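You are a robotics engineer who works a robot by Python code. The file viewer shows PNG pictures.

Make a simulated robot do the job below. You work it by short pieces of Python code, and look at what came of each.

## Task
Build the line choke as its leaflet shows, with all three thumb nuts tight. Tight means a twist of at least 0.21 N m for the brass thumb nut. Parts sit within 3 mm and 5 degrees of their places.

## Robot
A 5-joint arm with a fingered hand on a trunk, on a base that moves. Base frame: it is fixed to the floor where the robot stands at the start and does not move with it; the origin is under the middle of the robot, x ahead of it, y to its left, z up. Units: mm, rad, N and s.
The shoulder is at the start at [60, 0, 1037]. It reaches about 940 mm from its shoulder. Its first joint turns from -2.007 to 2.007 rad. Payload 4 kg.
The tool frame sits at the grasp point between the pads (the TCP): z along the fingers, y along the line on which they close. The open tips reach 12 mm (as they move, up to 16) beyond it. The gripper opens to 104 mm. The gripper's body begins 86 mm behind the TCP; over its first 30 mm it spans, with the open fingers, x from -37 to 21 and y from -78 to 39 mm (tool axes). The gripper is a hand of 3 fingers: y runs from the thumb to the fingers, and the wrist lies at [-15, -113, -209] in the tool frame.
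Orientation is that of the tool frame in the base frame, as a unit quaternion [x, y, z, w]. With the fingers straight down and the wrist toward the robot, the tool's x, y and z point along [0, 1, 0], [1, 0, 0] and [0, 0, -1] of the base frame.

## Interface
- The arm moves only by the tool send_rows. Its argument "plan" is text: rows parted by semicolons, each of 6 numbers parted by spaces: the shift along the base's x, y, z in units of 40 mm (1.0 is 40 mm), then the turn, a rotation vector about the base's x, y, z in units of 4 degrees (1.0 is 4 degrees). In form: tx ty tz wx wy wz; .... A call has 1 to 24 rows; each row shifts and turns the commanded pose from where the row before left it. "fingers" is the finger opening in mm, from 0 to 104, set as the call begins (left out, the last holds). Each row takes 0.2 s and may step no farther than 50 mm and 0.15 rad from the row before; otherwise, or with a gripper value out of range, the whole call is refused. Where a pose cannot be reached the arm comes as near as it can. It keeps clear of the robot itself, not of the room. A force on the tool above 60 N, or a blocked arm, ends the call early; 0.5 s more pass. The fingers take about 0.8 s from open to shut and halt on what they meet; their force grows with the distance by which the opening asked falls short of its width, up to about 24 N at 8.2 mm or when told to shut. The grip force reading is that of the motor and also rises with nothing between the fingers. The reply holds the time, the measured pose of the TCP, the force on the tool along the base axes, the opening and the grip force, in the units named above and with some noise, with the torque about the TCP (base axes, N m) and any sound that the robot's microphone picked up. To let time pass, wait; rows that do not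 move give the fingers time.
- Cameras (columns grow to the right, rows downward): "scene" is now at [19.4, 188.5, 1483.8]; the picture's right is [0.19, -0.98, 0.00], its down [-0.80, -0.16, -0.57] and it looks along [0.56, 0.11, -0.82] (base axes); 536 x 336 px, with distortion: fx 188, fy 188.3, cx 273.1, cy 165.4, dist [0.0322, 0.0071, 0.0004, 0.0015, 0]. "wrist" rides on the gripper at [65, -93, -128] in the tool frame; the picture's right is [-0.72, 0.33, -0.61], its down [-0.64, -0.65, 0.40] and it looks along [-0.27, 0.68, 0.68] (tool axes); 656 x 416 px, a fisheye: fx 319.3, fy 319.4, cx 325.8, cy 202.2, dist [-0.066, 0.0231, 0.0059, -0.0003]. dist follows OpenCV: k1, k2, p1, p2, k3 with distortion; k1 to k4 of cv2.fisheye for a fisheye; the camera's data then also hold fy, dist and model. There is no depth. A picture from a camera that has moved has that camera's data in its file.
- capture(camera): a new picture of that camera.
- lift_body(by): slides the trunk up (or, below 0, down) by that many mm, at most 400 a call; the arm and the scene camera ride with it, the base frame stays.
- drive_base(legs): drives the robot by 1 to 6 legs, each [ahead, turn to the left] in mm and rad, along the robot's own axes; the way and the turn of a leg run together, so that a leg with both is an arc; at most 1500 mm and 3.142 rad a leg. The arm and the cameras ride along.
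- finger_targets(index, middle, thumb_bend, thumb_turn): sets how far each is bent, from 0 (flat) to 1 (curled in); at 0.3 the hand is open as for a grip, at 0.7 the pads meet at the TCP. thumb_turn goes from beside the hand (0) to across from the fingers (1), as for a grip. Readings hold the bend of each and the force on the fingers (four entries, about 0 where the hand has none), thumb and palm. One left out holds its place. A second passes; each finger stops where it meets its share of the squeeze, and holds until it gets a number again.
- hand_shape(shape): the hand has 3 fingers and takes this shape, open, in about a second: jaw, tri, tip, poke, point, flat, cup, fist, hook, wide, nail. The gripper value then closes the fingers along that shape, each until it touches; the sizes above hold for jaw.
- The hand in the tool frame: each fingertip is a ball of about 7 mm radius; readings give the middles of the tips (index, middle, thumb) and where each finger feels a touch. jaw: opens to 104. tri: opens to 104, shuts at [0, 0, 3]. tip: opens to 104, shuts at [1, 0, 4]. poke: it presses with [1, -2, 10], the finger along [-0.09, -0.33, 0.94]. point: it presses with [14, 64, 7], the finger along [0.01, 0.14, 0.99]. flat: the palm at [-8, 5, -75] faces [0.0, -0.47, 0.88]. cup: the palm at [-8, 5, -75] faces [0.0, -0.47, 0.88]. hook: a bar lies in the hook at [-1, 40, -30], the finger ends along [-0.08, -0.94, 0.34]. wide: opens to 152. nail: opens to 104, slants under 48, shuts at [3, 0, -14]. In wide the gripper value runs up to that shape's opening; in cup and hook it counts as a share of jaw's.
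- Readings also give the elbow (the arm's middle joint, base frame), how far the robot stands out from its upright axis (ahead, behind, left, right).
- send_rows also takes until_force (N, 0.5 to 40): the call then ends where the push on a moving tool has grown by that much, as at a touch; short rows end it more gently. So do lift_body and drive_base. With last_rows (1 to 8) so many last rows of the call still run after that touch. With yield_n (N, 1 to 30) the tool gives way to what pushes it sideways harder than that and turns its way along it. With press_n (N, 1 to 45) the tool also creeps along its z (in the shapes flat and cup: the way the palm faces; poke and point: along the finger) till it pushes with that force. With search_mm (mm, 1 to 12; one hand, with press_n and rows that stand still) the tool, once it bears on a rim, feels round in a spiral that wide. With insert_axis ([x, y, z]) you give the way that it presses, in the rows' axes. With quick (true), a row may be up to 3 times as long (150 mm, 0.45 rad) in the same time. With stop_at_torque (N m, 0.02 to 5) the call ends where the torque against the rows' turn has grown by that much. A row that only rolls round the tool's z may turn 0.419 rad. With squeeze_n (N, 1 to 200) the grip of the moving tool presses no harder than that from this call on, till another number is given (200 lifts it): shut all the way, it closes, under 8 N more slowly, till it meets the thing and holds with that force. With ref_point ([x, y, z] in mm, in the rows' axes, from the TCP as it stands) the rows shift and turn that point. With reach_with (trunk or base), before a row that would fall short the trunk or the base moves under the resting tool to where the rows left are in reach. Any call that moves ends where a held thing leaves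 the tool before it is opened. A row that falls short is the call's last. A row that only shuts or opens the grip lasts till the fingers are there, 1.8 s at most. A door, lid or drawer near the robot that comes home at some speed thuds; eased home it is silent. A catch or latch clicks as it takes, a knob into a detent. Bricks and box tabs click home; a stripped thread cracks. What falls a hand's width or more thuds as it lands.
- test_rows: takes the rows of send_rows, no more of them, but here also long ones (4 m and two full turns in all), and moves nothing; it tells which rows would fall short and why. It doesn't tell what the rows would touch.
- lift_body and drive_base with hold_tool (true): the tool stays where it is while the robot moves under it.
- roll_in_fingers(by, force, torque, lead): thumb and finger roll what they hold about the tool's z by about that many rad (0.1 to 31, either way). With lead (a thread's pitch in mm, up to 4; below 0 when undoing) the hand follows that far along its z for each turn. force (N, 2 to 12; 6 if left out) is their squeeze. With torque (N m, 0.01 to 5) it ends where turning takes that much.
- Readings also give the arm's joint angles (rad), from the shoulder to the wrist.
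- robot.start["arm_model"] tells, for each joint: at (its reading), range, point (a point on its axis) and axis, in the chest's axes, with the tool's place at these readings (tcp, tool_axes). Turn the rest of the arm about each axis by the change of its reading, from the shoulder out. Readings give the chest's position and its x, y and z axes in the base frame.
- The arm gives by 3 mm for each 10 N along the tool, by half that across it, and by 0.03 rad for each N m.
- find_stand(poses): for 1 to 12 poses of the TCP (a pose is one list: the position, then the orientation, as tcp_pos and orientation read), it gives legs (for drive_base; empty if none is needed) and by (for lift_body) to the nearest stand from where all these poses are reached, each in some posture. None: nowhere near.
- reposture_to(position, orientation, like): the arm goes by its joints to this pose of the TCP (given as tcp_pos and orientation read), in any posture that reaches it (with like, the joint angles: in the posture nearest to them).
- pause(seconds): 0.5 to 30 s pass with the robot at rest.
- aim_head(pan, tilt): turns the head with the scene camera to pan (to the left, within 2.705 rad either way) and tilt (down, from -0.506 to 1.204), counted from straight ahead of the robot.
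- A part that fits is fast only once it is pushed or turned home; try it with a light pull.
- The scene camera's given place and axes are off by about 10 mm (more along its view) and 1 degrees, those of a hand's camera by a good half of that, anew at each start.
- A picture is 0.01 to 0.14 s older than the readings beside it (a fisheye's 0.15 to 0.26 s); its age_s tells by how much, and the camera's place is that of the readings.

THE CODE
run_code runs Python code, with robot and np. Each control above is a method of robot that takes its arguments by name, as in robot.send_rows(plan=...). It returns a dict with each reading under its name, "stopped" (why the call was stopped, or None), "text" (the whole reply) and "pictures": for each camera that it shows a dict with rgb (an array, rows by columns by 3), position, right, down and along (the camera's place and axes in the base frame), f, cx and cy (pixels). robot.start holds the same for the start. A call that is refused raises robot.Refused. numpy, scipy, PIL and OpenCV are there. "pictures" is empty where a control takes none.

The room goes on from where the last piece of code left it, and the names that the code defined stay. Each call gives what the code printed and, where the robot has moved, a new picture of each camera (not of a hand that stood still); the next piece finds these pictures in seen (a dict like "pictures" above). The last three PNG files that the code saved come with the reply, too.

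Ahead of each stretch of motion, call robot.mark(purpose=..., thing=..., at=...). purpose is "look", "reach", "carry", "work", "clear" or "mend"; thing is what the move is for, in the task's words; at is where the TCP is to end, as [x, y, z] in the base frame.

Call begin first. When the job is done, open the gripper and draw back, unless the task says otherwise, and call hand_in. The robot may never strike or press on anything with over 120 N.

Request:
begin()

```text
The code runs in /workdir/runs/start0.
time_s: 0.0
tcp_pos: [579.8, -344.9, 1019.4]
orientation: [0.886, 0.465, -0.003, 0.002]
ft_force: [0.4, -0.8, -0.2]
ft_torque: [0.01, 0.0, 0.03]
width: 103.7
gripper_force: 0.1
shape: jaw
bend: [0.3, 0.3, 0.3, 0.97]
finger forces: [0.1, 0.0, 0.1, 0.0, 0.1, 0.1]
fingertips: [[5.6, 58.2, 3.1], [-10.8, 59.5, 2.9], [0.6, -59.1, 2.3]]
joint angles: [0.609, 0.408, 0.0, 1.566, 0.0, 0.522, -0.007]
elbow: [198.2, -100.6, 1334.9]
trunk travel left (down, up): [-550.0, 440.0]
robot x, y, heading: [0.9, 4.3, -0.004]
stands out: [642.0, 286.0, 326.0, 404.0]
chest position: [0.4, 0.0, 1037.3]
chest axes: [[1.0, 0.0, 0.0], [0.0, 1.0, 0.0], [0.0, 0.0, 1.0]]
head pan, tilt: [0.194, 0.958]
at 0 s; pictures: scene, wrist
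```

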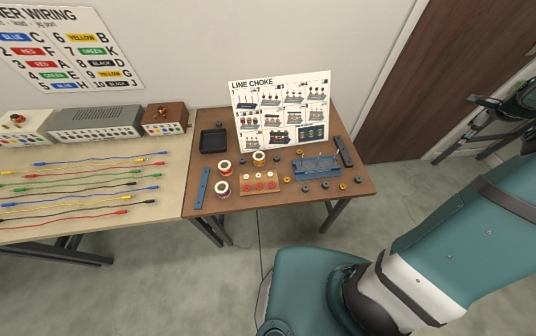

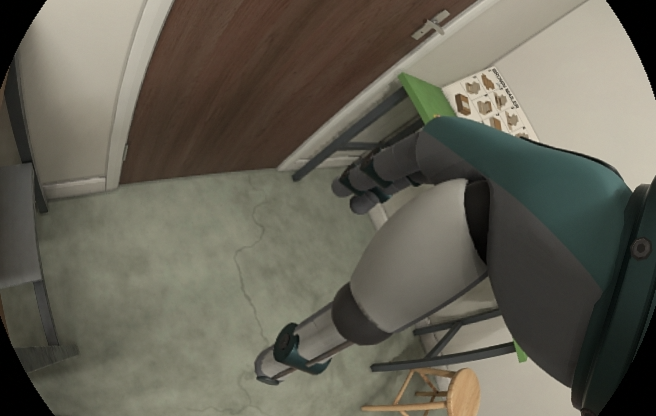

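```python
from PIL import Image
import cv2, json
print(robot.start.keys())
for k,v in robot.start.items():
    if k not in ('pictures','text'): print(k, v)
for c,p in robot.start['pictures'].items():
    print(c,{k:v for k,v in p.items() if k!='rgb'})
im=robot.start['pictures']['scene']['rgb']
Image.fromarray(im[55:225,175:385]).resize((1260,1020),Image.LANCZOS).save('a.png')
print([m for m in dir(robot) if not m.startswith('_')])
```

```text
dict_keys(['stopped', 'text', 'time_s', 'tcp_pos', 'orientation', 'ft_force', 'ft_torque', 'width', 'gripper_force', 'shape', 'bend', 'finger forces', 'fingertips', 'joint angles', 'elbow', 'trunk travel left (down, up)', 'robot x, y, heading', 'stands out', 'chest position', 'chest axes', 'head pan, tilt', 'pictures', 'arm_model'])
stopped None
time_s 0.0
tcp_pos [579.8, -344.9, 1019.4]
orientation [0.886, 0.465, -0.003, 0.002]
ft_force [0.4, -0.8, -0.2]
ft_torque [0.01, 0.0, 0.03]
width 103.7
gripper_force 0.1
shape jaw
bend [0.3, 0.3, 0.3, 0.97]
finger forces [0.1, 0.0, 0.1, 0.0, 0.1, 0.1]
fingertips [[5.6, 58.2, 3.1], [-10.8, 59.5, 2.9], [0.6, -59.1, 2.3]]
joint angles [0.609, 0.408, 0.0, 1.566, 0.0, 0.522, -0.007]
elbow [198.2, -100.6, 1334.9]
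trunk travel left (down, up) [-550.0, 440.0]
robot x, y, heading [0.9, 4.3, -0.004]
stands out [642.0, 286.0, 326.0, 404.0]
chest position [0.4, 0.0, 1037.3]
chest axes [[1.0, 0.0, 0.0], [0.0, 1.0, 0.0], [0.0, 0.0, 1.0]]
head pan, tilt [0.194, 0.958]
arm_model {'at': [0.60912, 0.40876, 0.0, 1.56539, 0.0, 0.52168, -0.0075], 'range': [[-1.95477, 1.95477], [-0.31416, 2.70526], [0.0, 0.0], [0.03491, 2.56563], [0.0, 0.0], [-2.00713, 2.00713], [-3.00197, 3.00197]], 'point': [[60.0, 0.0, -99.9], [60.0, 0.0, 0.1], [93.2, -23.1, 93.5], [198.7, -96.8, 296.6], [296.3, -164.9, 286.4], [478.2, -291.8, 191.8], [512.8, -315.9, 135.9]], 'axis': [[0.0, 0.0, -1.0], [0.5722, 0.8201, 0.0], [0.0, 0.0, 0.0], [0.5722, 0.8201, 0.0], [0.0, 0.0, 0.0], [0.5722, 0.8201, 0.0], [0.4935, -0.3443, -0.7987]], 'slides': [False, False, False, False, False, False, False], 'tcp': [579.7, -344.5, -17.5], 'tool_axes': [[0.5672, 0.8235, -0.0045], [0.8235, -0.5673, -0.0001], [-0.0026, -0.0037, -1.0]]}
scene {'position': array([  19.4,  188.5, 1483.8]), 'right': array([ 0.1927, -0.9812,  0.    ]), 'down': array([-0.8031, -0.1577, -0.5746]), 'along': array([ 0.5638,  0.1108, -0.8184]), 'f': 188.0, 'cx': 273.1, 'cy': 165.4, 'fy': 188.3, 'dist': array([0.0322, 0.0071, 0.0004, 0.0015, 0.    ]), 'model': 'radial', 'age_s': 0.04}
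wrist {'position': array([ 541.5, -237.1, 1146.7]), 'right': array([-0.1381, -0.7751,  0.6166]), 'down': array([-0.9019, -0.1587, -0.4017]), 'along': array([ 0.4092, -0.6115, -0.6771]), 'f': 319.3, 'cx': 325.8, 'cy': 202.2, 'fy': 319.4, 'dist': array([-0.066 ,  0.0231,  0.0059, -0.0003]), 'model': 'fisheye', 'age_s': 0.193}
['Refused', 'start']
at 0 s; pictures: a.png
```

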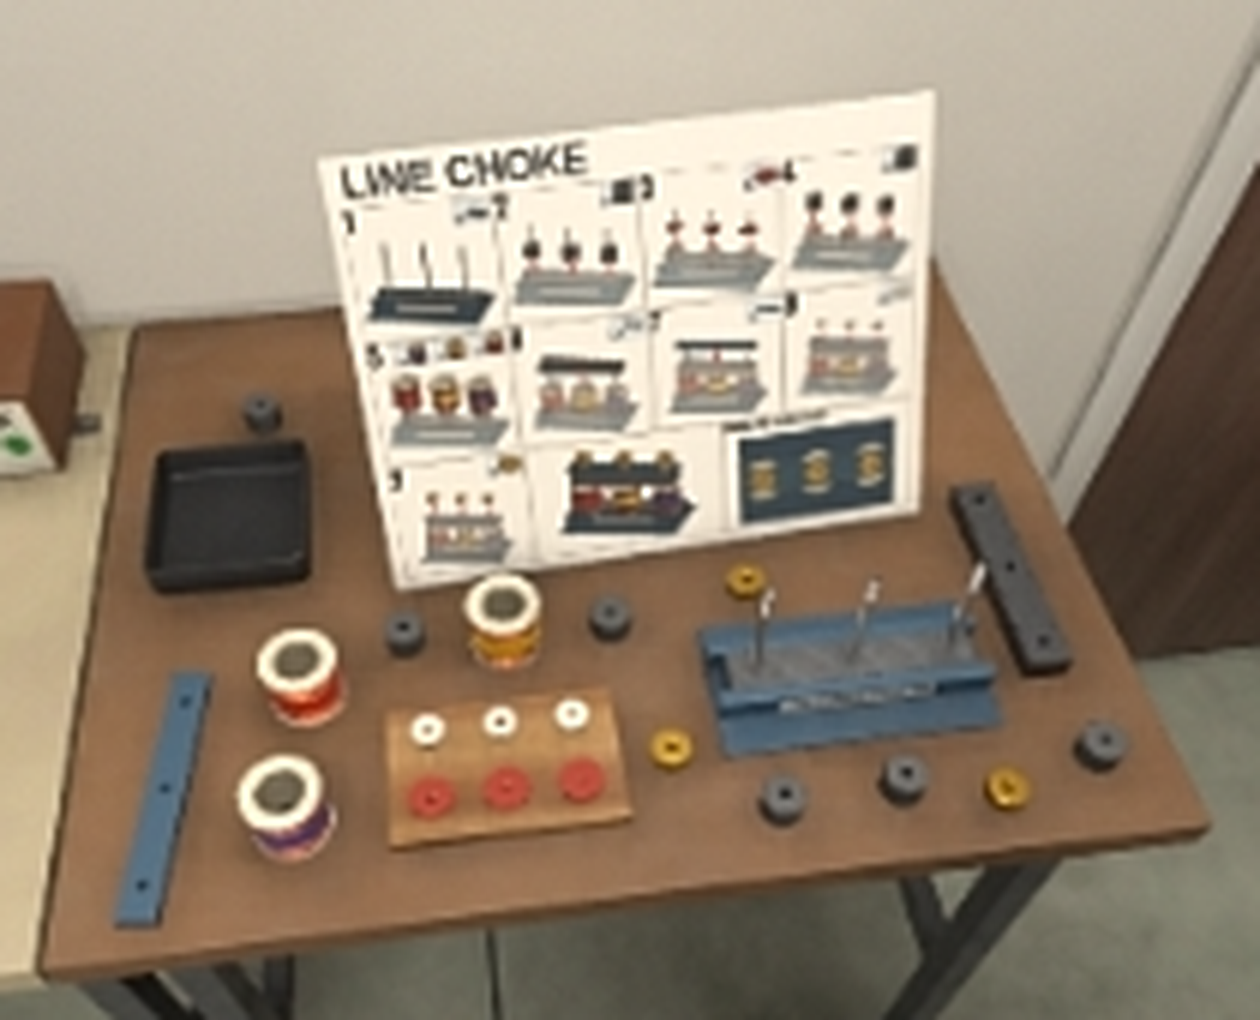

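```python
from scipy.spatial.transform import Rotation as Rot
np.set_printoptions(precision=3,suppress=True,linewidth=150)
def cap(cam,n=6):
    ps=[robot.capture(camera=cam)['pictures'][cam] for i in range(n)]
    p=dict(ps[-1]); p['rgb']=np.mean([q['rgb'].astype(float) for q in ps],0).round().astype(np.uint8)
    for k in ('position','right','down','along'): p[k]=np.mean([q[k] for q in ps],0)
    return p
def KD(p): return np.array([[p['f'],0,p['cx']],[0,p['fy'],p['cy']],[0,0,1.]]),np.array(p['dist'],float)
def CR(p): return np.array([p['right'],p['down'],p['along']]).T
def ray(p,uv):
    K,D=KD(p); a=np.array(uv,float).reshape(-1,1,2)
    n=cv2.fisheye.undistortPoints(a,K,D) if p['model']=='fisheye' else cv2.undistortPoints(a,K,D)
    n=n.reshape(-1,2); d=np.c_[n,np.ones(len(n))]@CR(p).T
    d/=np.linalg.norm(d,axis=1)[:,None]
    return d[0] if np.ndim(uv)==1 else d
def onz(p,uv,z):
    d=ray(p,uv); o=np.array(p['position'])
    return o+d*((z-o[2])/d[...,2])[...,None]
def proj(p,X):
    K,D=KD(p); Xc=(np.array(X,float).reshape(-1,3)-p['position'])@CR(p)
    if p['model']=='fisheye':
        r=np.hypot(Xc[:,0],Xc[:,1]); th=np.arctan2(r,Xc[:,2]); td=th*(1+D[0]*th**2+D[1]*th**4+D[2]*th**6+D[3]*th**8)
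        s=td/np.maximum(r,1e-9); u=np.c_[K[0,0]*Xc[:,0]*s+K[0,2],K[1,1]*Xc[:,1]*s+K[1,2]]
    else: u=cv2.projectPoints(Xc.reshape(-1,1,3),np.zeros(3),np.zeros(3),K,D)[0].reshape(-1,2)
    return u[0] if np.ndim(X)==1 else u
def crop(p,x0,y0,x1,y1,s,name):
    Image.fromarray(p['rgb'][y0:y1,x0:x1]).resize((int((x1-x0)*s),int((y1-y0)*s)),Image.BICUBIC).save(name)
S0=cap('scene',10)
print(S0['position'],S0['along'])
crop(S0,0,0,536,336,3,'a.png')
crop(S0,220,60,340,160,11,'b.png')
for z in (700,750,800):
    print(z,onz(S0,[[182,217],[376.5,192.5],[197,109],[331,98]],z))
```

```text
[  19.4  188.5 1483.8] [ 0.564  0.111 -0.818]
700 [[ 223.106  622.537  700.   ]
 [ 502.164 -198.257  700.   ]
 [ 897.346  857.332  700.   ]
 [1177.717   19.255  700.   ]]
750 [[ 210.112  594.849  750.   ]
 [ 471.367 -173.585  750.   ]
 [ 841.34   814.666  750.   ]
 [1103.826   30.051  750.   ]]
800 [[ 197.117  567.161  800.   ]
 [ 440.571 -148.913  800.   ]
 [ 785.334  772.     800.   ]
 [1029.935   40.847  800.   ]]
at 0 s; pictures: a.png, b.png
```

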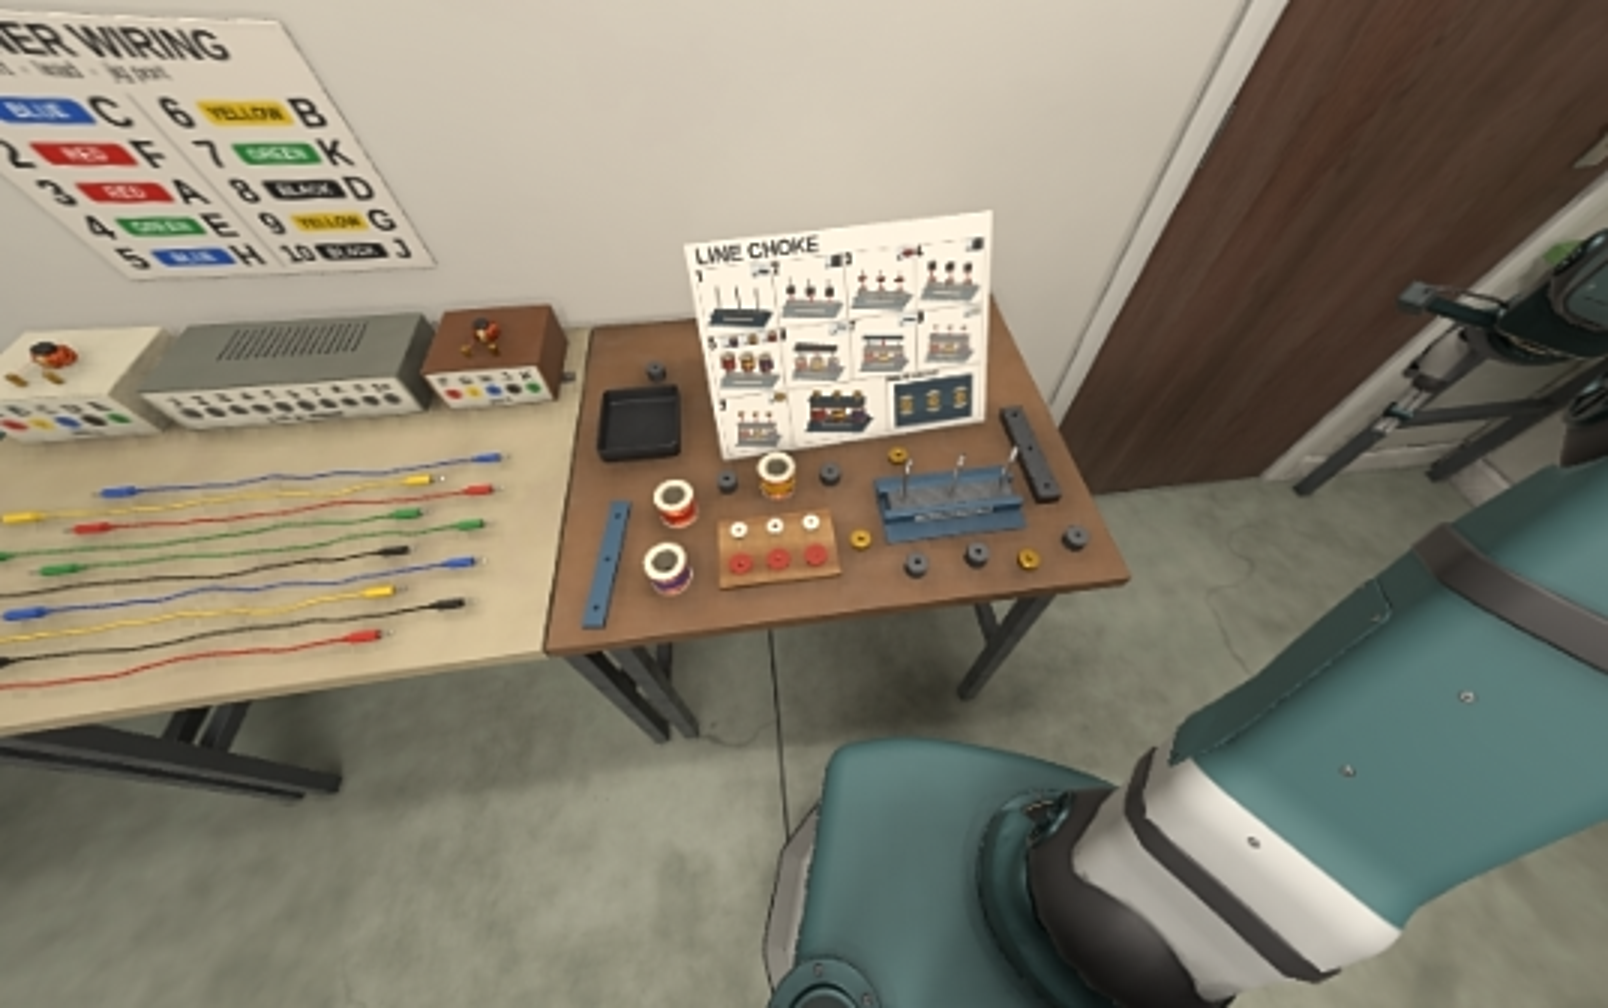

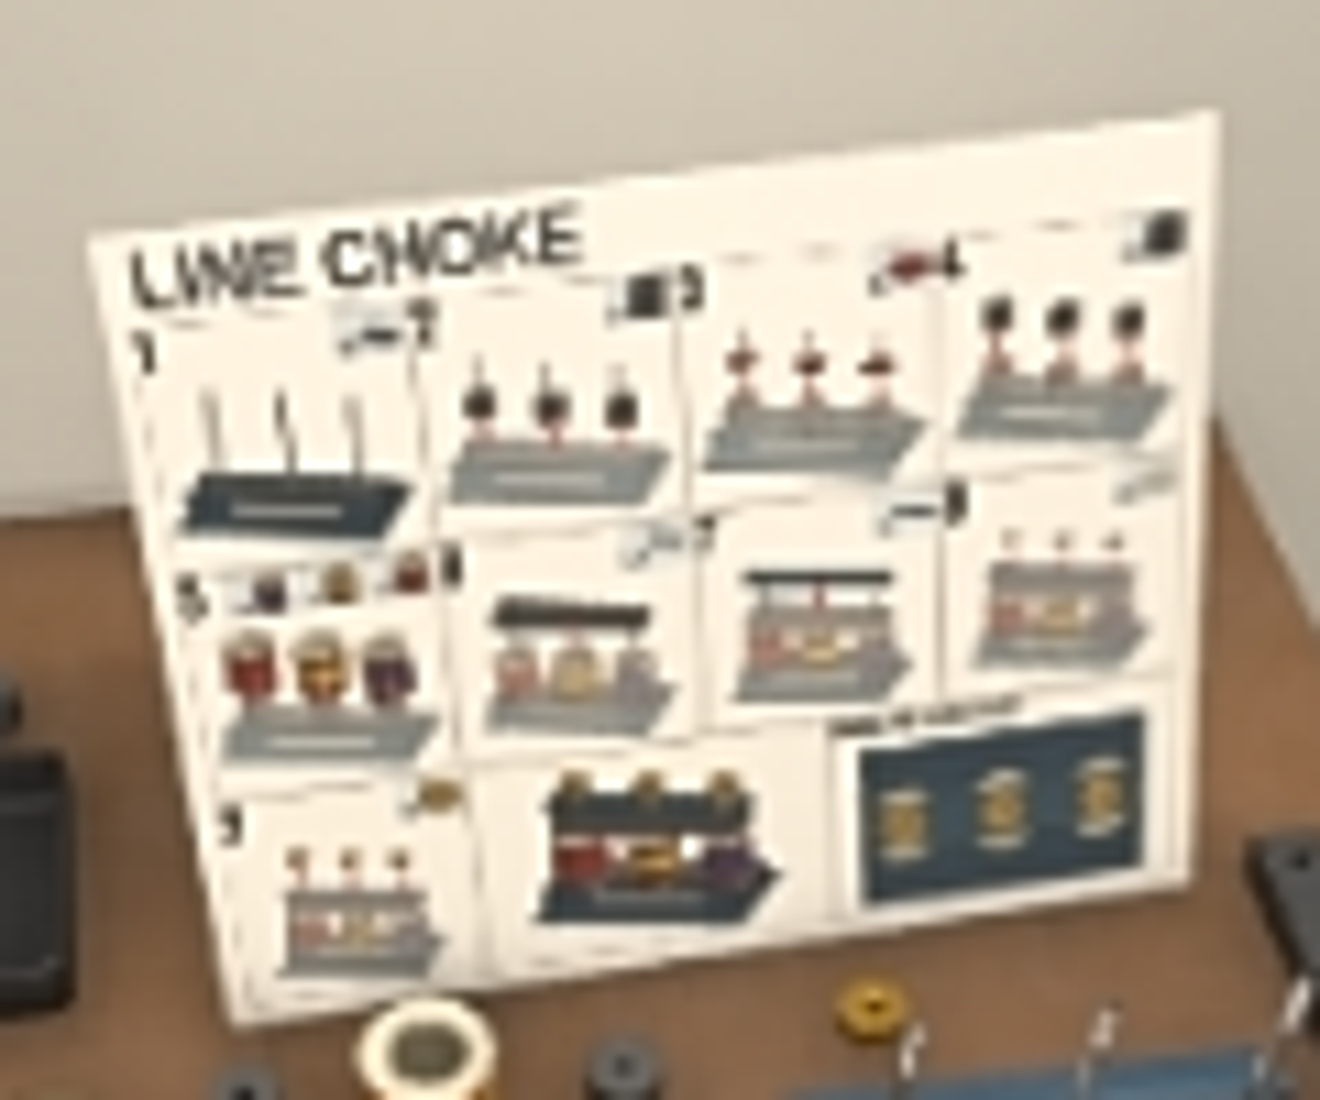

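```python
# table height from the leg
print('foot',onz(S0,[963/3,697/3],0),onz(S0,[693/3,735/3],0),onz(S0,[662/3,741/3],0))
print('wall base',onz(S0,[[1100/3,493/3],[1262/3,478/3]],0))
for z in (700,750,800):
    A=onz(S0,[[182,217],[376.5,192.5],[197,109],[331,98]],z)
    e=A[0]-A[1]; ang=np.arctan2(-e[0],e[1]); U=np.array([np.cos(ang),np.sin(ang),0]); V=np.array([-np.sin(ang),np.cos(ang),0])
    print(z,np.degrees(ang),A@U,A@V)
print(onz(S0,[[1100/3,493/3],[1262/3,478/3],[963/3,697/3],[693/3,735/3]],0)@np.c_[U,V])
def c2(x,y): return [175+(x+.5)/6-.5,55+(y+.5)/6-.5]
px=dict(s_far=(262,405,22),s2=(404,627,22),s3=(610,612,22),s4=(784,793,22),s5=(905,772,22),s6=(1104,740,22),
 n1=(745,577,10),n2=(672,746,10),n3=(1009,786,10),cr=(297,660,45),cy=(503,603,45),cp=(282,792,45),
 w1=(428,729,15),w2=(500,721,15),w3=(572,714,15),r1=(431,797,15),r2=(506,788,15),r3=(581,779,15),
 b1=(185,702,5),b2=(165,788,5),b3=(142,885,5),y1=(980,498,20),y2=(1010,567,20),y3=(1044,640,20),
 st1=(757,668,25),st2=(855,657,25),st3=(953,645,25),lf_l=(397,590,0),lf_r=(918,513,0))
for k,(x,y,h) in px.items():
    P=onz(S0,c2(x,y),750+h); print(k,P,round(P@U),round(P@V))
```

```text
foot [497.707 -91.563   0.   ] [276.993 556.964   0.   ] [249.772 626.986   0.   ]
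wall base [[1226.829 -487.924    0.   ]
 [1385.772 -990.362    0.   ]]
700 18.777213331729833 [ 411.62   411.62  1125.552 1121.234] [ 517.589 -349.347  522.856 -360.865]
750 18.777213331729836 [ 390.405  390.405 1058.794 1054.75 ] [ 495.557 -316.075  500.489 -326.858]
800 18.77721333172984 [369.189 369.189 992.035 988.267] [ 473.526 -282.803  478.121 -292.851]
[[ 1004.476  -856.858]
 [  993.231 -1383.717]
 [  441.744  -246.896]
 [  441.531   438.159]]
s_far [736.625 636.774 772.   ] 902 366
s2 [517.119 436.849 772.   ] 630 247
s3 [563.147 280.003 772.   ] 623 84
s4 [426.952 128.514 772.   ] 446 -16
s5 [460.992  44.941 772.   ] 451 -106
s6 [516.328 -95.577 772.   ] 458 -257
n1 [629.759 178.56  760.   ] 654 -34
n2 [457.239 213.064 760.   ] 501 55
n3 [471.332 -31.292 760.   ] 436 -181
cr [455.957 498.37  795.   ] 592 325
cy [538.243 360.138 795.   ] 626 168
cp [347.818 470.555 795.   ] 481 334
w1 [433.629 394.356 765.   ] 537 234
w2 [450.857 343.154 765.   ] 537 180
w3 [467.398 291.256 765.   ] 536 125
r1 [378.702 376.483 765.   ] 480 235
r2 [396.191 325.284 765.   ] 480 180
r3 [413.902 273.533 765.   ] 480 126
b1 [427.134 587.158 755.   ] 593 418
b2 [353.844 571.691 755.   ] 519 427
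b3 [279.588 556.207 755.   ] 444 437
y1 [746.729  -8.196 770.   ] 704 -248
y2 [673.113 -32.152 770.   ] 627 -247
y3 [602.52 -56.81 770.  ] 552 -248
st1 [529.33  159.331 775.   ] 552 -20
st2 [554.125  86.663 775.   ] 553 -96
st3 [580.133  13.358 775.   ] 554 -174
lf_l [568.465 461.259 750.   ] 687 254
lf_r [738.869  38.929 750.   ] 712 -201
at 0 s; pictures: none, as the robot has not moved
```

```python
import pickle
LOG=[]; PICS={}
last=robot.start
def Rq(q): return Rot.from_quat(q).as_matrix()
def shoulder(r=None):
    r=r or last
    return np.array(r['chest position'])+np.array(r['chest axes'][0])*60
def az(P,S=None):
    S=shoulder() if S is None else S
    d=np.array(P)[:2]-S[:2]
    return np.arctan2(d[1],d[0])-np.arcsin(15/np.hypot(*d))
def Rdown(phi,pitch=0):
    R=np.array([[-np.sin(phi),np.cos(phi),0],[np.cos(phi),np.sin(phi),0],[0,0,-1.]]).T
    return R@Rot.from_rotvec([pitch,0,0]).as_matrix()
CP=np.array(last['tcp_pos']); CRm=Rq(last['orientation'])
def show(r):
    R=Rq(r['orientation']); 
    print('t',r['time_s'],'stop',r['stopped'],'tcp',r['tcp_pos'],'z',R[:,2],'F',r['ft_force'],'T',r['ft_torque'],'w',r['width'],'gf',r['gripper_force'],r['finger forces'])
    ex=[l for l in r['text'].split('\n') if l.split(':')[0] not in robot.start]
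    if ex: print('   ',ex)
def rec(r,q=False):
    global last
    last=r; LOG.append({k:v for k,v in r.items() if k!='pictures'})
    if not q: show(r)
    return r
def mkrows(poses):
    P,R=CP.copy(),CRm.copy(); rows=[]
    for p,r in poses:
        w=Rot.from_matrix(r@R.T).as_rotvec()
        rows.append(' '.join('%.4f'%v for v in np.r_[(p-P)/40,np.degrees(w)/4])); P,R=np.array(p,float),r
    return '; '.join(rows)
def send(poses,**kw):
    global CP,CRm
    r=robot.send_rows(plan=mkrows(poses),**kw); rec(r)
    if r['stopped'] or 'press_n' in kw or 'yield_n' in kw:
        CP=np.array(r['tcp_pos']); CRm=Rq(r['orientation'])
    else: CP,CRm=np.array(poses[-1][0],float),poses[-1][1]
    return r
def path(wps,step=40,rad=25,n=None):
    pts=[CP.copy()]+[np.array(w,float) for w in wps]
    dense=[pts[0]]
    for i in range(1,len(pts)-1):
        a,b,c=pts[i-1:i+2]; la,lc=np.linalg.norm(a-b),np.linalg.norm(c-b)
        ra,rc=min(rad,la*.5),min(rad,lc*.5)
        p0=b+(a-b)/la*ra; p1=b+(c-b)/lc*rc
        for t in np.linspace(0,1,9): dense.append((1-t)**2*p0+2*t*(1-t)*b+t*t*p1)
    dense.append(pts[-1]); dense=np.array(dense)
    s=np.r_[0,np.cumsum(np.linalg.norm(np.diff(dense,axis=0),axis=1))]
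    L=s[-1]
    if n is None:
        n=1
        while True:
            w=np.minimum(1,np.minimum((np.arange(n)+1)/2.0,(n-np.arange(n))/3.0))
            if L*w.max()/w.sum()<=step: break
            n+=1
    else: w=np.ones(n)
    ss=np.cumsum(w)/w.sum()*L
    return [np.array([np.interp(x,s,dense[:,k]) for k in range(3)]) for x in ss]
def downposes(pp): return [(p,Rdown(az(p))) for p in pp]
def go(wps,step=40,rad=25,n=None,**kw): return send(downposes(path(wps,step,rad,n)),**kw)
def T(u,v,z): return U*u+V*v+np.array([0,0,z])
def snap(name,cam='wrist',n=6):
    rs=[robot.capture(camera=cam) for i in range(n)]
    ps=[r['pictures'][cam] for r in rs]
    p=dict(ps[-1]); p['rgb']=np.mean([q['rgb'].astype(float) for q in ps],0).round().astype(np.uint8)
    for k in ('position','right','down','along'): p[k]=np.mean([q[k] for q in ps],0)
    p['rd']=[{k:v for k,v in r.items() if k!='pictures'} for r in rs]
    PICS[name]=p; return p
print(robot.capture(camera='wrist').keys())
robot.mark(purpose='reach',thing='core slug',at=list(T(421,-3,815)))
r=go([T(425,-220,1015)])
p=snap('A0'); crop(p,0,0,656,416,2,'a.png')
print([ (q.get('tcp_pos'),q.get('time_s')) for q in p['rd']], CP)
```

```text
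dict_keys(['stopped', 'text', 'taken', 'pictures'])
t 2.3 stop None tcp [473.9, -71.3, 1014.9] z [ 0.003 -0.    -1.   ] F [0.1, 0.3, -0.1] T [0.02, 0.01, 0.0] w 103.7 gf 0.1 [0.1, 0.0, 0.0, 0.0, 0.0, 0.1]
    ["joints allow a turn about the tool's z of: [0.0, 0.0]"]
[(None, None), (None, None), (None, None), (None, None), (None, None), (None, None)] [ 473.196  -71.488 1015.   ]
at 2 s; pictures: scene, wrist, a.png
```

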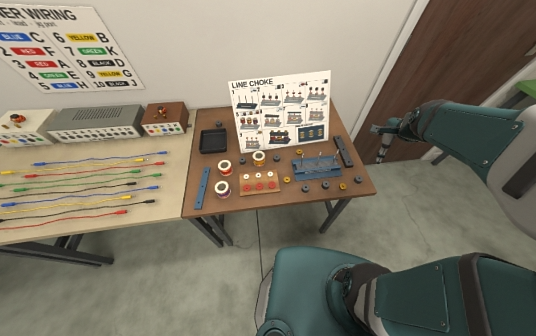

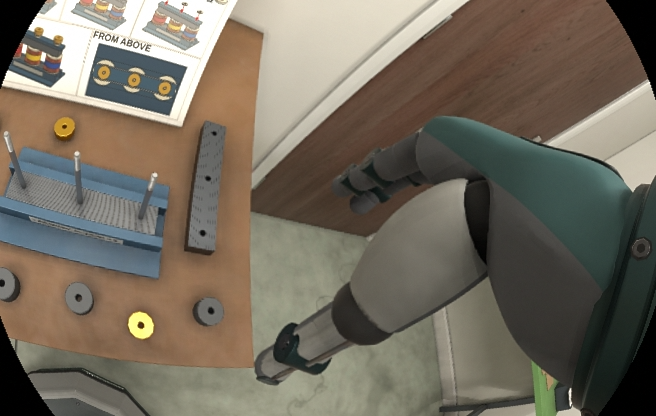

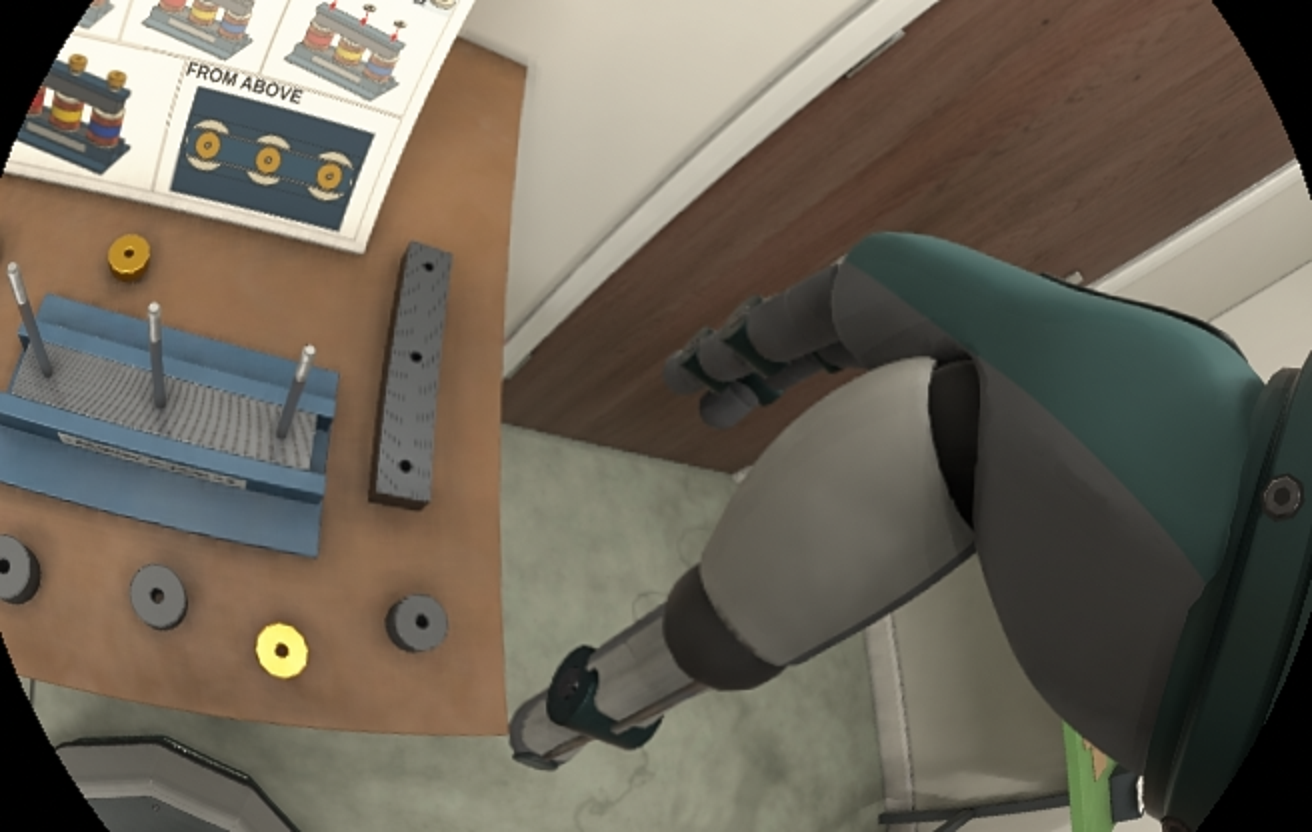

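```python
def snap(name,cam='wrist',n=6):
    p=cap(cam,n); p['rd']={k:v for k,v in last.items() if k!='pictures'}; p['CP']=CP.copy(); p['CR']=CRm.copy()
    PICS[name]=p; return p
PICS['A0']['rd']={k:v for k,v in last.items() if k!='pictures'}; PICS['A0']['CP']=CP.copy(); PICS['A0']['CR']=CRm.copy()
print(robot.capture(camera='wrist')['text'], robot.capture(camera='wrist')['taken'])
print([robot.capture(camera='wrist')['pictures']['wrist']['position'] for i in range(4)])
r=go([T(421,-3,1005)])
p=snap('A1',n=8); crop(p,0,0,656,416,2,'a.png')
```

```text
taken 
[array([ 396.6,    9.9, 1142.1]), array([ 396.6,    9.9, 1142.1]), array([ 396.6,    9.9, 1142.1]), array([ 396.6,    9.9, 1142.1])]
t 4.2 stop None tcp [409.9, 103.2, 1004.5] z [-0.002 -0.003 -1.   ] F [-0.5, 0.4, 0.4] T [0.01, -0.01, 0.04] w 103.7 gf 0.1 [0.0, 0.0, 0.0, 0.0, 0.0, 0.0]
    ['out of reach, approached as far as the arm can: row 6 (row 6: joint 2 at its end (1 is at the shoulder); short by 18.0 mm and 0.052 rad)', "joints allow a turn about the tool's z of: [0.0, 0.0]"]
at 4 s; pictures: scene, wrist, a.png
```

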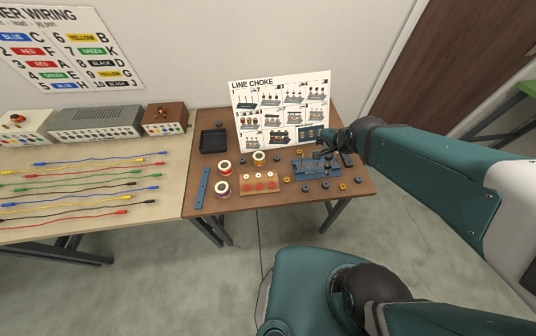

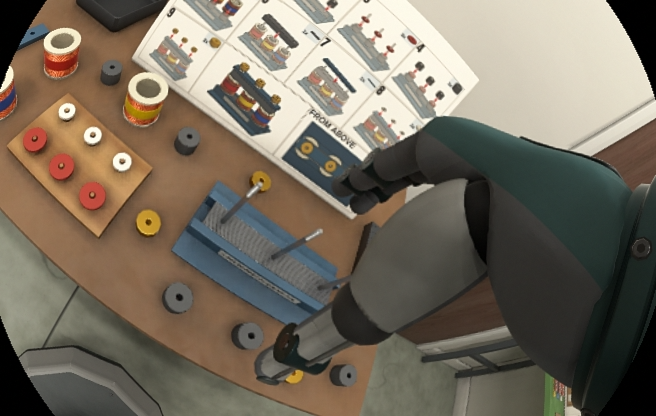

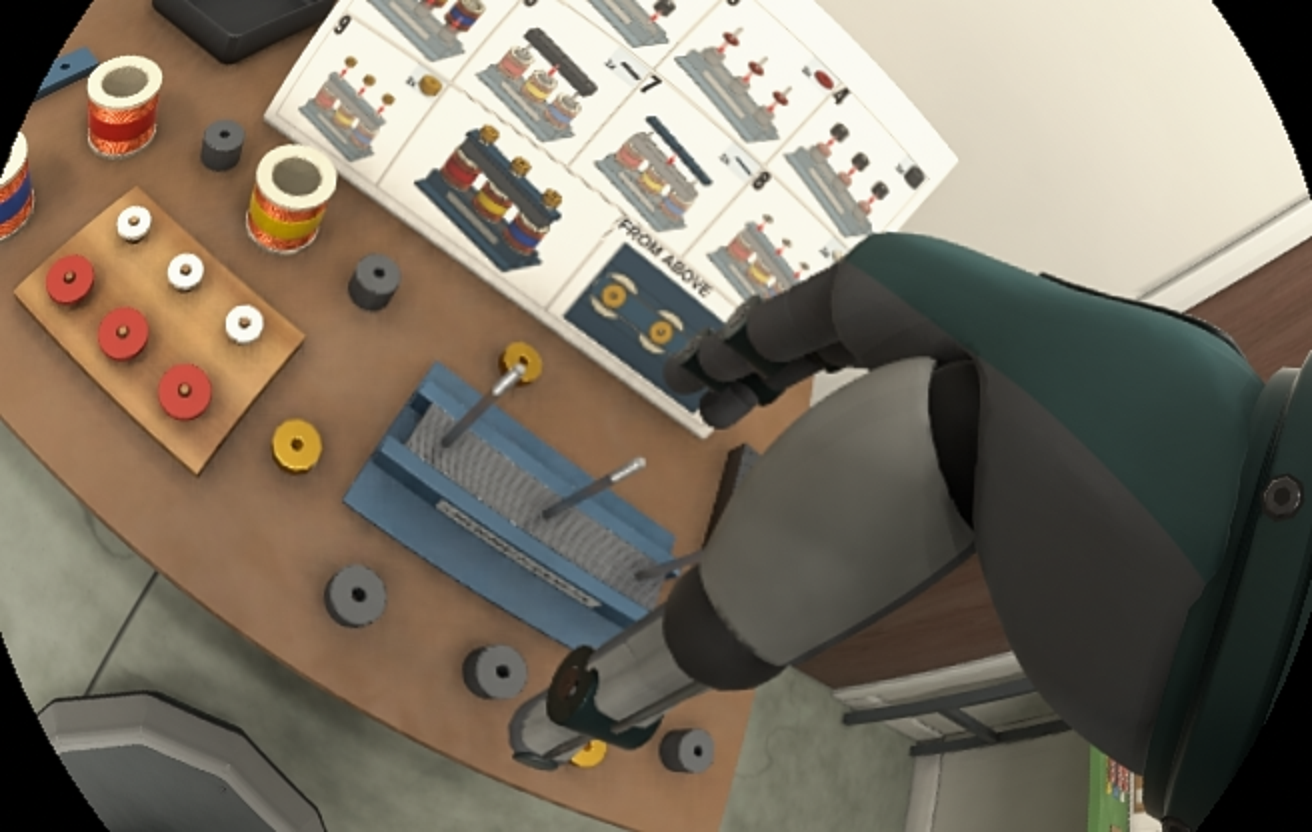

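```python
print(last['text'])
AM=robot.start['arm_model']
def fk(q):
    P=np.array(AM['tcp']); R=np.array(AM['tool_axes']).T
    for j in (6,5,3,1,0):
        a=np.array(AM['axis'][j]); a/=np.linalg.norm(a); o=np.array(AM['point'][j])
        M=Rot.from_rotvec(a*(q[j]-AM['at'][j])).as_matrix(); P=M@(P-o)+o; R=M@R
    return P,R
for l in LOG:
    P,R=fk(l['joint angles']); print(P+l['chest position'],l['tcp_pos'],l['joint angles'])
pt=np.array(AM['point'])
def pl(v): return np.array([np.hypot(v[0]-60,v[1]),v[2]])
s_,e_,w_=pl(pt[1]),pl(pt[3]),pl(pt[5])
L1,L2=np.linalg.norm(e_-s_),np.linalg.norm(w_-e_)
a1=np.arctan2(*(e_-s_)); a2=np.arctan2(*(w_-e_))
o1=AM['at'][1]-a1; o2=AM['at'][3]-(a2-a1)
print(L1,L2,o1,o2)
def ik2(r,dz):
    # r: radial distance of TCP in the arm's plane, dz: TCP height over the shoulder
    w=np.array([r-113,dz+209]); d=np.linalg.norm(w)
    c=(d*d-L1*L1-L2*L2)/(2*L1*L2)
    if abs(c)>1: return None
    b=np.arccos(c); A=np.arctan2(*w)-np.arctan2(L2*np.sin(b),L1+L2*np.cos(b))
    q1,q3=A+o1,b+o2; q5=AM['at'][1]+AM['at'][3]+AM['at'][5]-q1-q3
    return q1,q3,q5
def okk(r,dz,m=0.02):
    q=ik2(r,dz)
    return q is not None and all(AM['range'][j][0]+m<x<AM['range'][j][1]-m for j,x in zip((1,3,5),q))
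for dz in range(0,-520,-40):
    rs=[r for r in range(150,850,2) if okk(r,dz)]
    print(dz,min(rs),max(rs))
```

```text
time_s: 4.2
tcp_pos: [409.9, 103.2, 1004.5]
orientation: [0.614, 0.789, -0.002, 0.0]
ft_force: [-0.5, 0.4, 0.4]
ft_torque: [0.01, -0.01, 0.04]
width: 103.7
gripper_force: 0.1
shape: jaw
bend: [0.3, 0.3, 0.3, 0.97]
finger forces: [0.0, 0.0, 0.0, 0.0, 0.0, 0.0]
fingertips: [[5.6, 58.2, 3.1], [-10.8, 59.5, 2.9], [0.6, -59.1, 2.3]]
joint angles: [-0.248, -0.311, 0.0, 2.443, 0.0, 0.365, 0.0]
elbow: [-6.9, -18.5, 1370.1]
out of reach, approached as far as the arm can: row 6 (row 6: joint 2 at its end (1 is at the shoulder); short by 18.0 mm and 0.052 rad)
joints allow a turn about the tool's z of: [0.0, 0.0]
trunk travel left (down, up): [-550.0, 440.0]
robot x, y, heading: [0.9, 4.3, -0.004]
stands out: [488.0, 286.0, 326.0, 326.0]
chest position: [0.3, 0.1, 1037.3]
chest axes: [[1.0, 0.0, 0.0001], [0.0, 1.0, -0.0001], [-0.0001, 0.0001, 1.0]]
head pan, tilt: [0.194, 0.958]
[ 474.208  -72.22  1014.687] [473.9, -71.3, 1014.9] [0.209, -0.154, 0.0, 2.278, 0.0, 0.372, 0.003]
[ 410.492  104.335 1005.42 ] [409.9, 103.2, 1004.5] [-0.248, -0.311, 0.0, 2.443, 0.0, 0.365, 0.0]
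341.3505236556698 356.5505420552471 -0.10964903763781653 0.21466947792074498
0 384 778
-40 366 790
-80 358 798
-120 374 804
-160 386 808
-200 390 810
-240 388 810
-280 380 806
-320 366 802
-360 344 794
-400 312 784
-440 264 770
-480 164 756
at 4 s; pictures: none, as the robot has not moved
```

```python
def tri(obs):
    A=np.zeros((3,3)); b=np.zeros(3)
    for p,uv in obs:
        d=ray(p,uv); M=np.eye(3)-np.outer(d,d); A+=M; b+=M@p['position']
    X=np.linalg.solve(A,b)
    return X,[proj(p,X)-np.array(uv) for p,uv in obs]
h=lambda x,y:[(x+.5)/2-.5,(y+.5)/2-.5]
A0,A1=PICS['A0'],PICS['A1']
M={'s4':(h(4,566),h(359,594)),'s5':(h(157,596),h(503,672)),'s6':(h(422,622),h(696,751)),'n1':(h(129,253),h(522,361)),
't1':(h(13,267),h(521,369)),'t2':(h(154,307),h(641,462)),'b1':(h(48,374),h(446,443)),'b2':(h(160,405),h(544,515)),'b3':(h(282,436),h(641,576)),
'lfr':(h(362,252),h(706,437))}
for k,(a,b) in M.items():
    X,e=tri([(A0,a),(A1,b)]); print(k,X,round(X@U,1),round(X@V,1),e)
def rectify(p,O,ex,ey,w,hh,s,name=None):
    xs,ys=np.meshgrid(np.arange(int(w*s))/s,np.arange(int(hh*s))/s)
    X=O+xs[...,None]*ex+ys[...,None]*ey
    uv=proj(p,X.reshape(-1,3)).reshape(xs.shape+(2,)).astype(np.float32)
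    im=cv2.remap(p['rgb'],uv[...,0],uv[...,1],cv2.INTER_CUBIC)
    if name: Image.fromarray(im).save(name)
    return im
BR=tri([(A0,M['lfr'][0]),(A1,M['lfr'][1])])[0]; BL=onz(A1,h(265,120),BR[2])
TR=tri([(S0,[330.3,69.5]),(A1,h(958,159))]); print(BL,BR,TR)
ex=(BR-BL)/np.linalg.norm(BR-BL); ey=BR-TR[0]; Hh=np.linalg.norm(ey); ey/=Hh
rectify(A1,BL-ey*Hh,ex,ey,np.linalg.norm(BR-BL),Hh,3.5,'a.png')
rectify(A0,BL-ey*Hh,ex,ey,np.linalg.norm(BR-BL),Hh,3.5,'b.png')
```

```text
s4 [388.183 136.254 823.066] 411.4 4.1 [array([0.165, 1.589]), array([ 0.346, -1.426])]
s5 [418.508  57.025 824.649] 414.6 -80.7 [array([0.255, 1.563]), array([ 0.231, -1.339])]
s6 [471.161 -74.611 821.125] 422.1 -222.3 [array([0.407, 1.556]), array([ 0.097, -1.256])]
n1 [572.888 182.077 814.256] 601.0 -12.0 [array([-0.094,  1.336]), array([ 0.471, -1.123])]
t1 [481.215 167.466 918.863] 509.5 3.7 [array([-0.069,  1.709]), array([ 0.585, -1.415])]
t2 [502.966 100.798 918.811] 508.6 -66.5 [array([-0.062,  1.956]), array([ 0.56 , -1.527])]
b1 [480.279 167.359 829.196] 508.6 3.9 [array([0.01 , 1.137]), array([ 0.339, -0.994])]
b2 [502.466 101.375 827.43 ] 508.4 -65.8 [array([0.051, 1.498]), array([ 0.38 , -1.259])]
b3 [523.701  33.579 831.427] 506.6 -136.8 [array([0.065, 0.791]), array([ 0.142, -0.654])]
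lfr [671.645  53.77  811.753] 653.2 -165.3 [array([-0.042,  0.609]), array([ 0.168, -0.501])]
[513.894 436.218 811.753] [671.645  53.77  811.753] (array([ 826.227,  107.268, 1067.456]), [array([-0.201, -0.02 ]), array([0.254, 0.385])])
at 4 s; pictures: a.png, b.png
```

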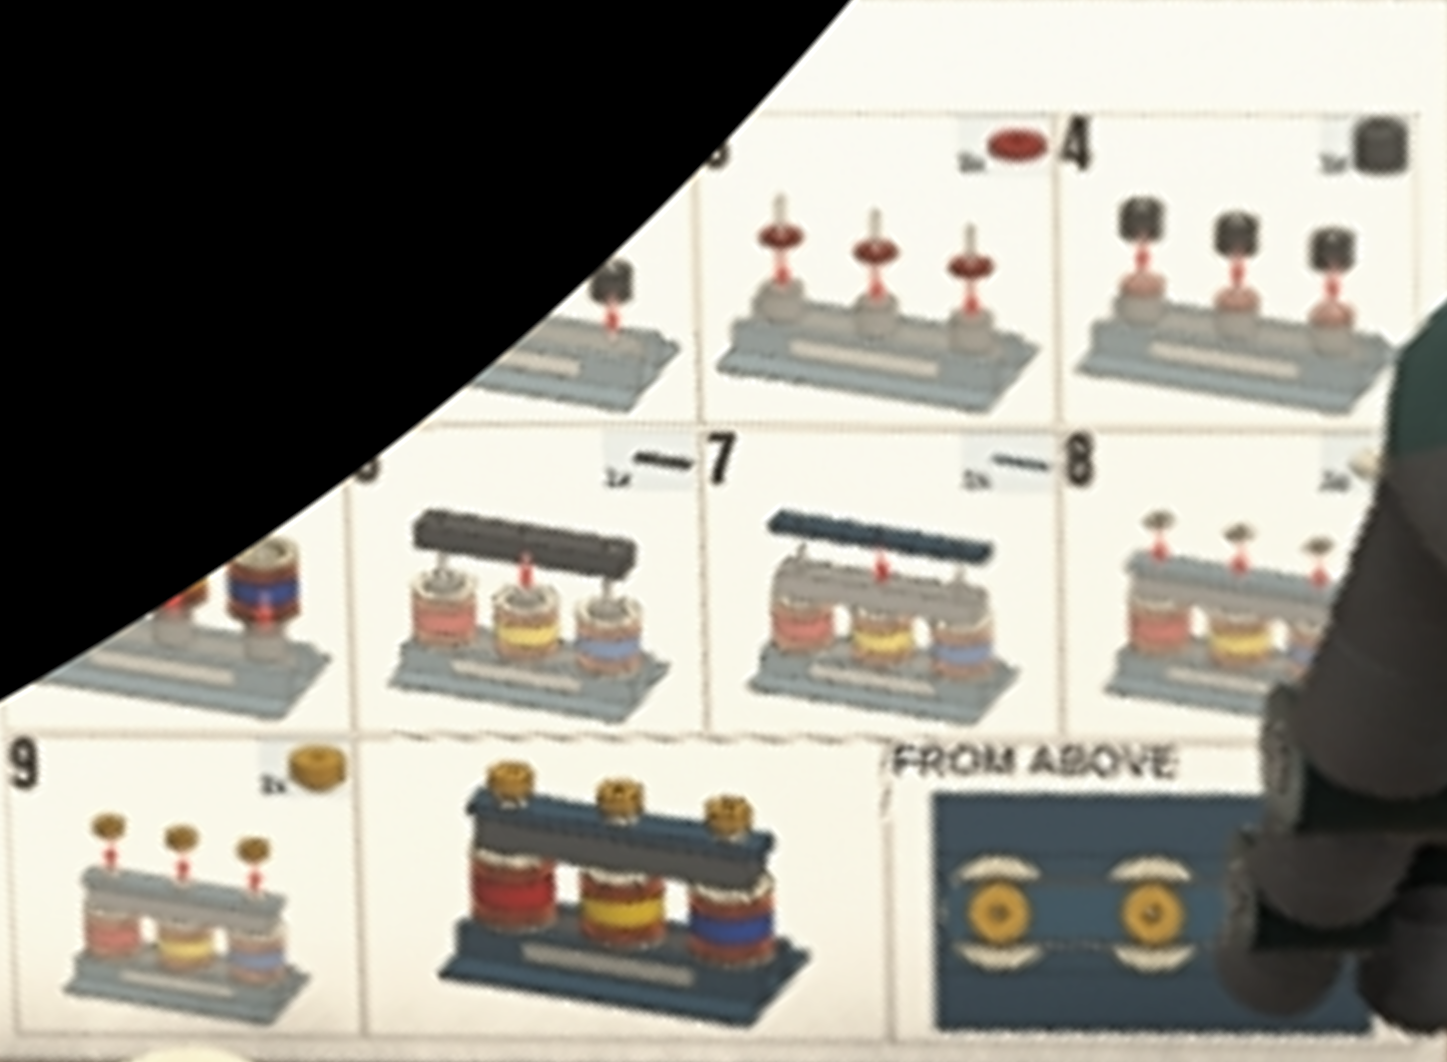

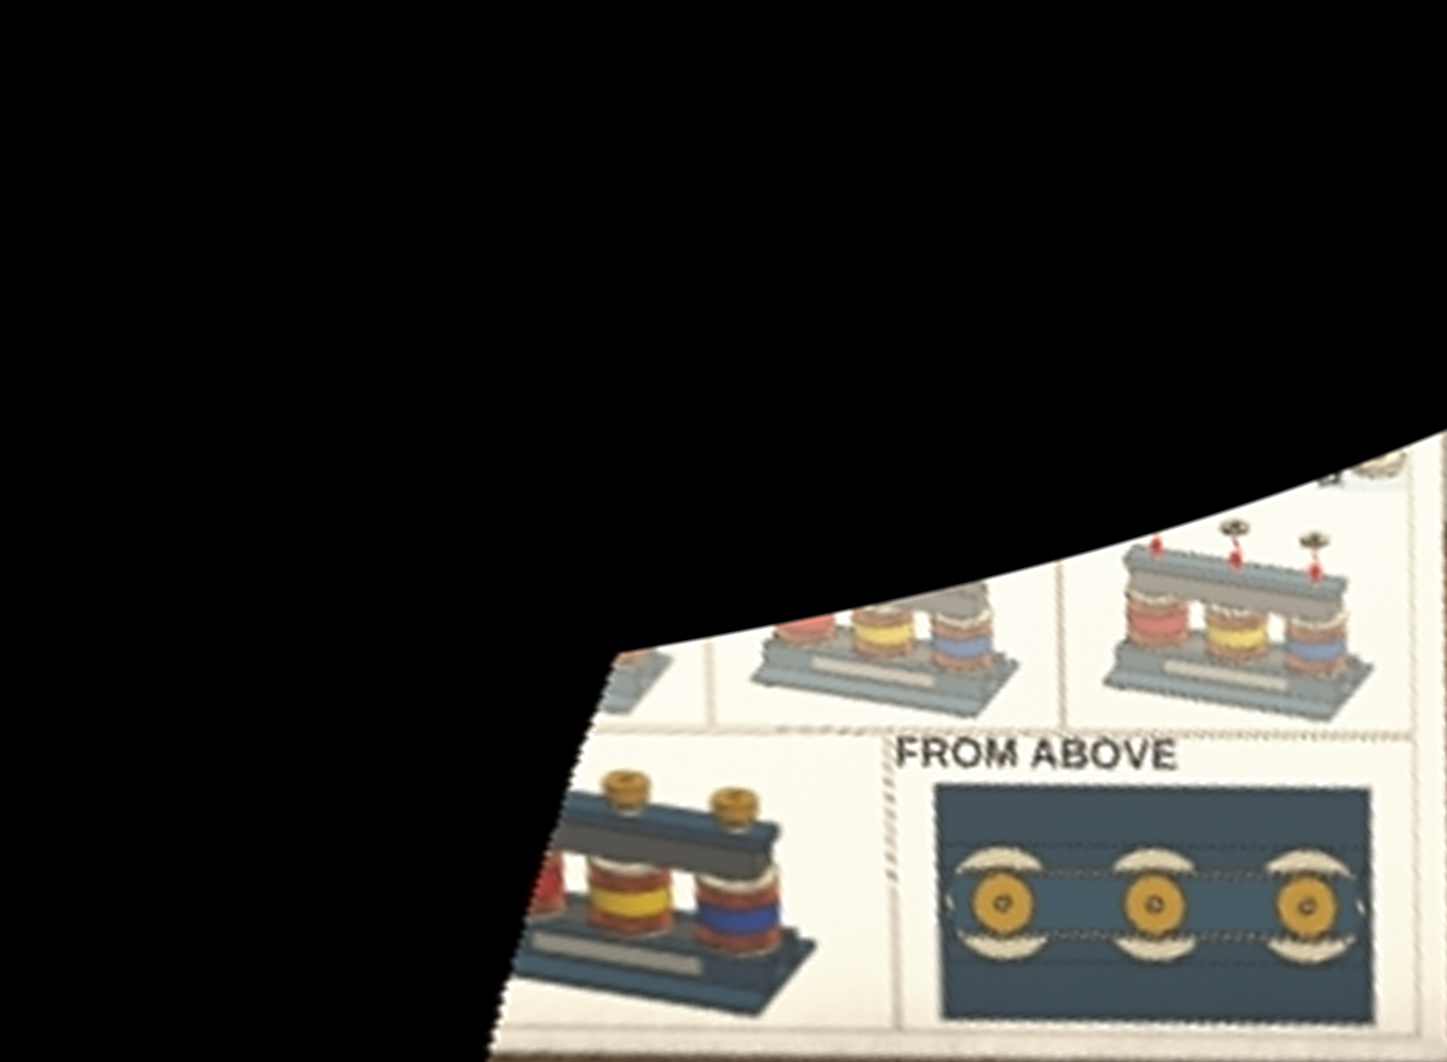

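```python
def sync():
    global CP,CRm
    CP=np.array(last['tcp_pos']); CRm=Rq(last['orientation'])
def reach_ok(p,m=0.02):
    S=shoulder(); d=np.hypot(*(p-S)[:2]); return okk(np.sqrt(d*d-225),p[2]-S[2],m)
def go(wps,step=40,rad=25,n=None,**kw):
    pp=path(wps,step,rad,n)
    bad=[p for p in pp[1:] if not reach_ok(p,0.005)]
    if bad: raise Exception('unreachable %s'%bad)
    r=send(downposes(pp),**kw)
    if 'out of reach' in r['text']: sync()
    return r
robot.mark(purpose='reach',thing='core slug',at=[388,136,822])
r=rec(robot.drive_base(legs=[[-50,0]])); sync(); print(r['text'])
p=snap('A2',n=8); crop(p,0,0,656,416,2,'a.png')
```

```text
t 5.5 stop None tcp [361.1, 103.5, 1004.6] z [-0.002 -0.003 -1.   ] F [-0.3, 0.0, -0.2] T [0.0, -0.01, -0.01] w 103.7 gf 0.1 [0.0, 0.0, 0.0, 0.0, 0.1, 0.0]
time_s: 5.5
tcp_pos: [361.1, 103.5, 1004.6]
orientation: [0.615, 0.789, -0.002, 0.0]
ft_force: [-0.3, 0.0, -0.2]
ft_torque: [0.0, -0.01, -0.01]
width: 103.7
gripper_force: 0.1
shape: jaw
bend: [0.3, 0.3, 0.3, 0.97]
finger forces: [0.0, 0.0, 0.0, 0.0, 0.1, 0.0]
fingertips: [[5.6, 58.2, 3.1], [-10.8, 59.5, 2.9], [0.6, -59.1, 2.3]]
joint angles: [-0.248, -0.311, 0.0, 2.443, 0.0, 0.365, 0.0]
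elbow: [-56.1, -16.6, 1369.9]
trunk travel left (down, up): [-550.0, 440.0]
robot x, y, heading: [-49.2, 3.1, -0.004]
stands out: [489.0, 286.0, 326.0, 326.0]
chest position: [-50.2, 0.2, 1037.5]
chest axes: [[1.0, -0.0019, -0.0003], [0.0019, 1.0, -0.0001], [0.0003, 0.0001, 1.0]]
head pan, tilt: [0.194, 0.958]
at 5 s; pictures: scene, wrist, a.png
```

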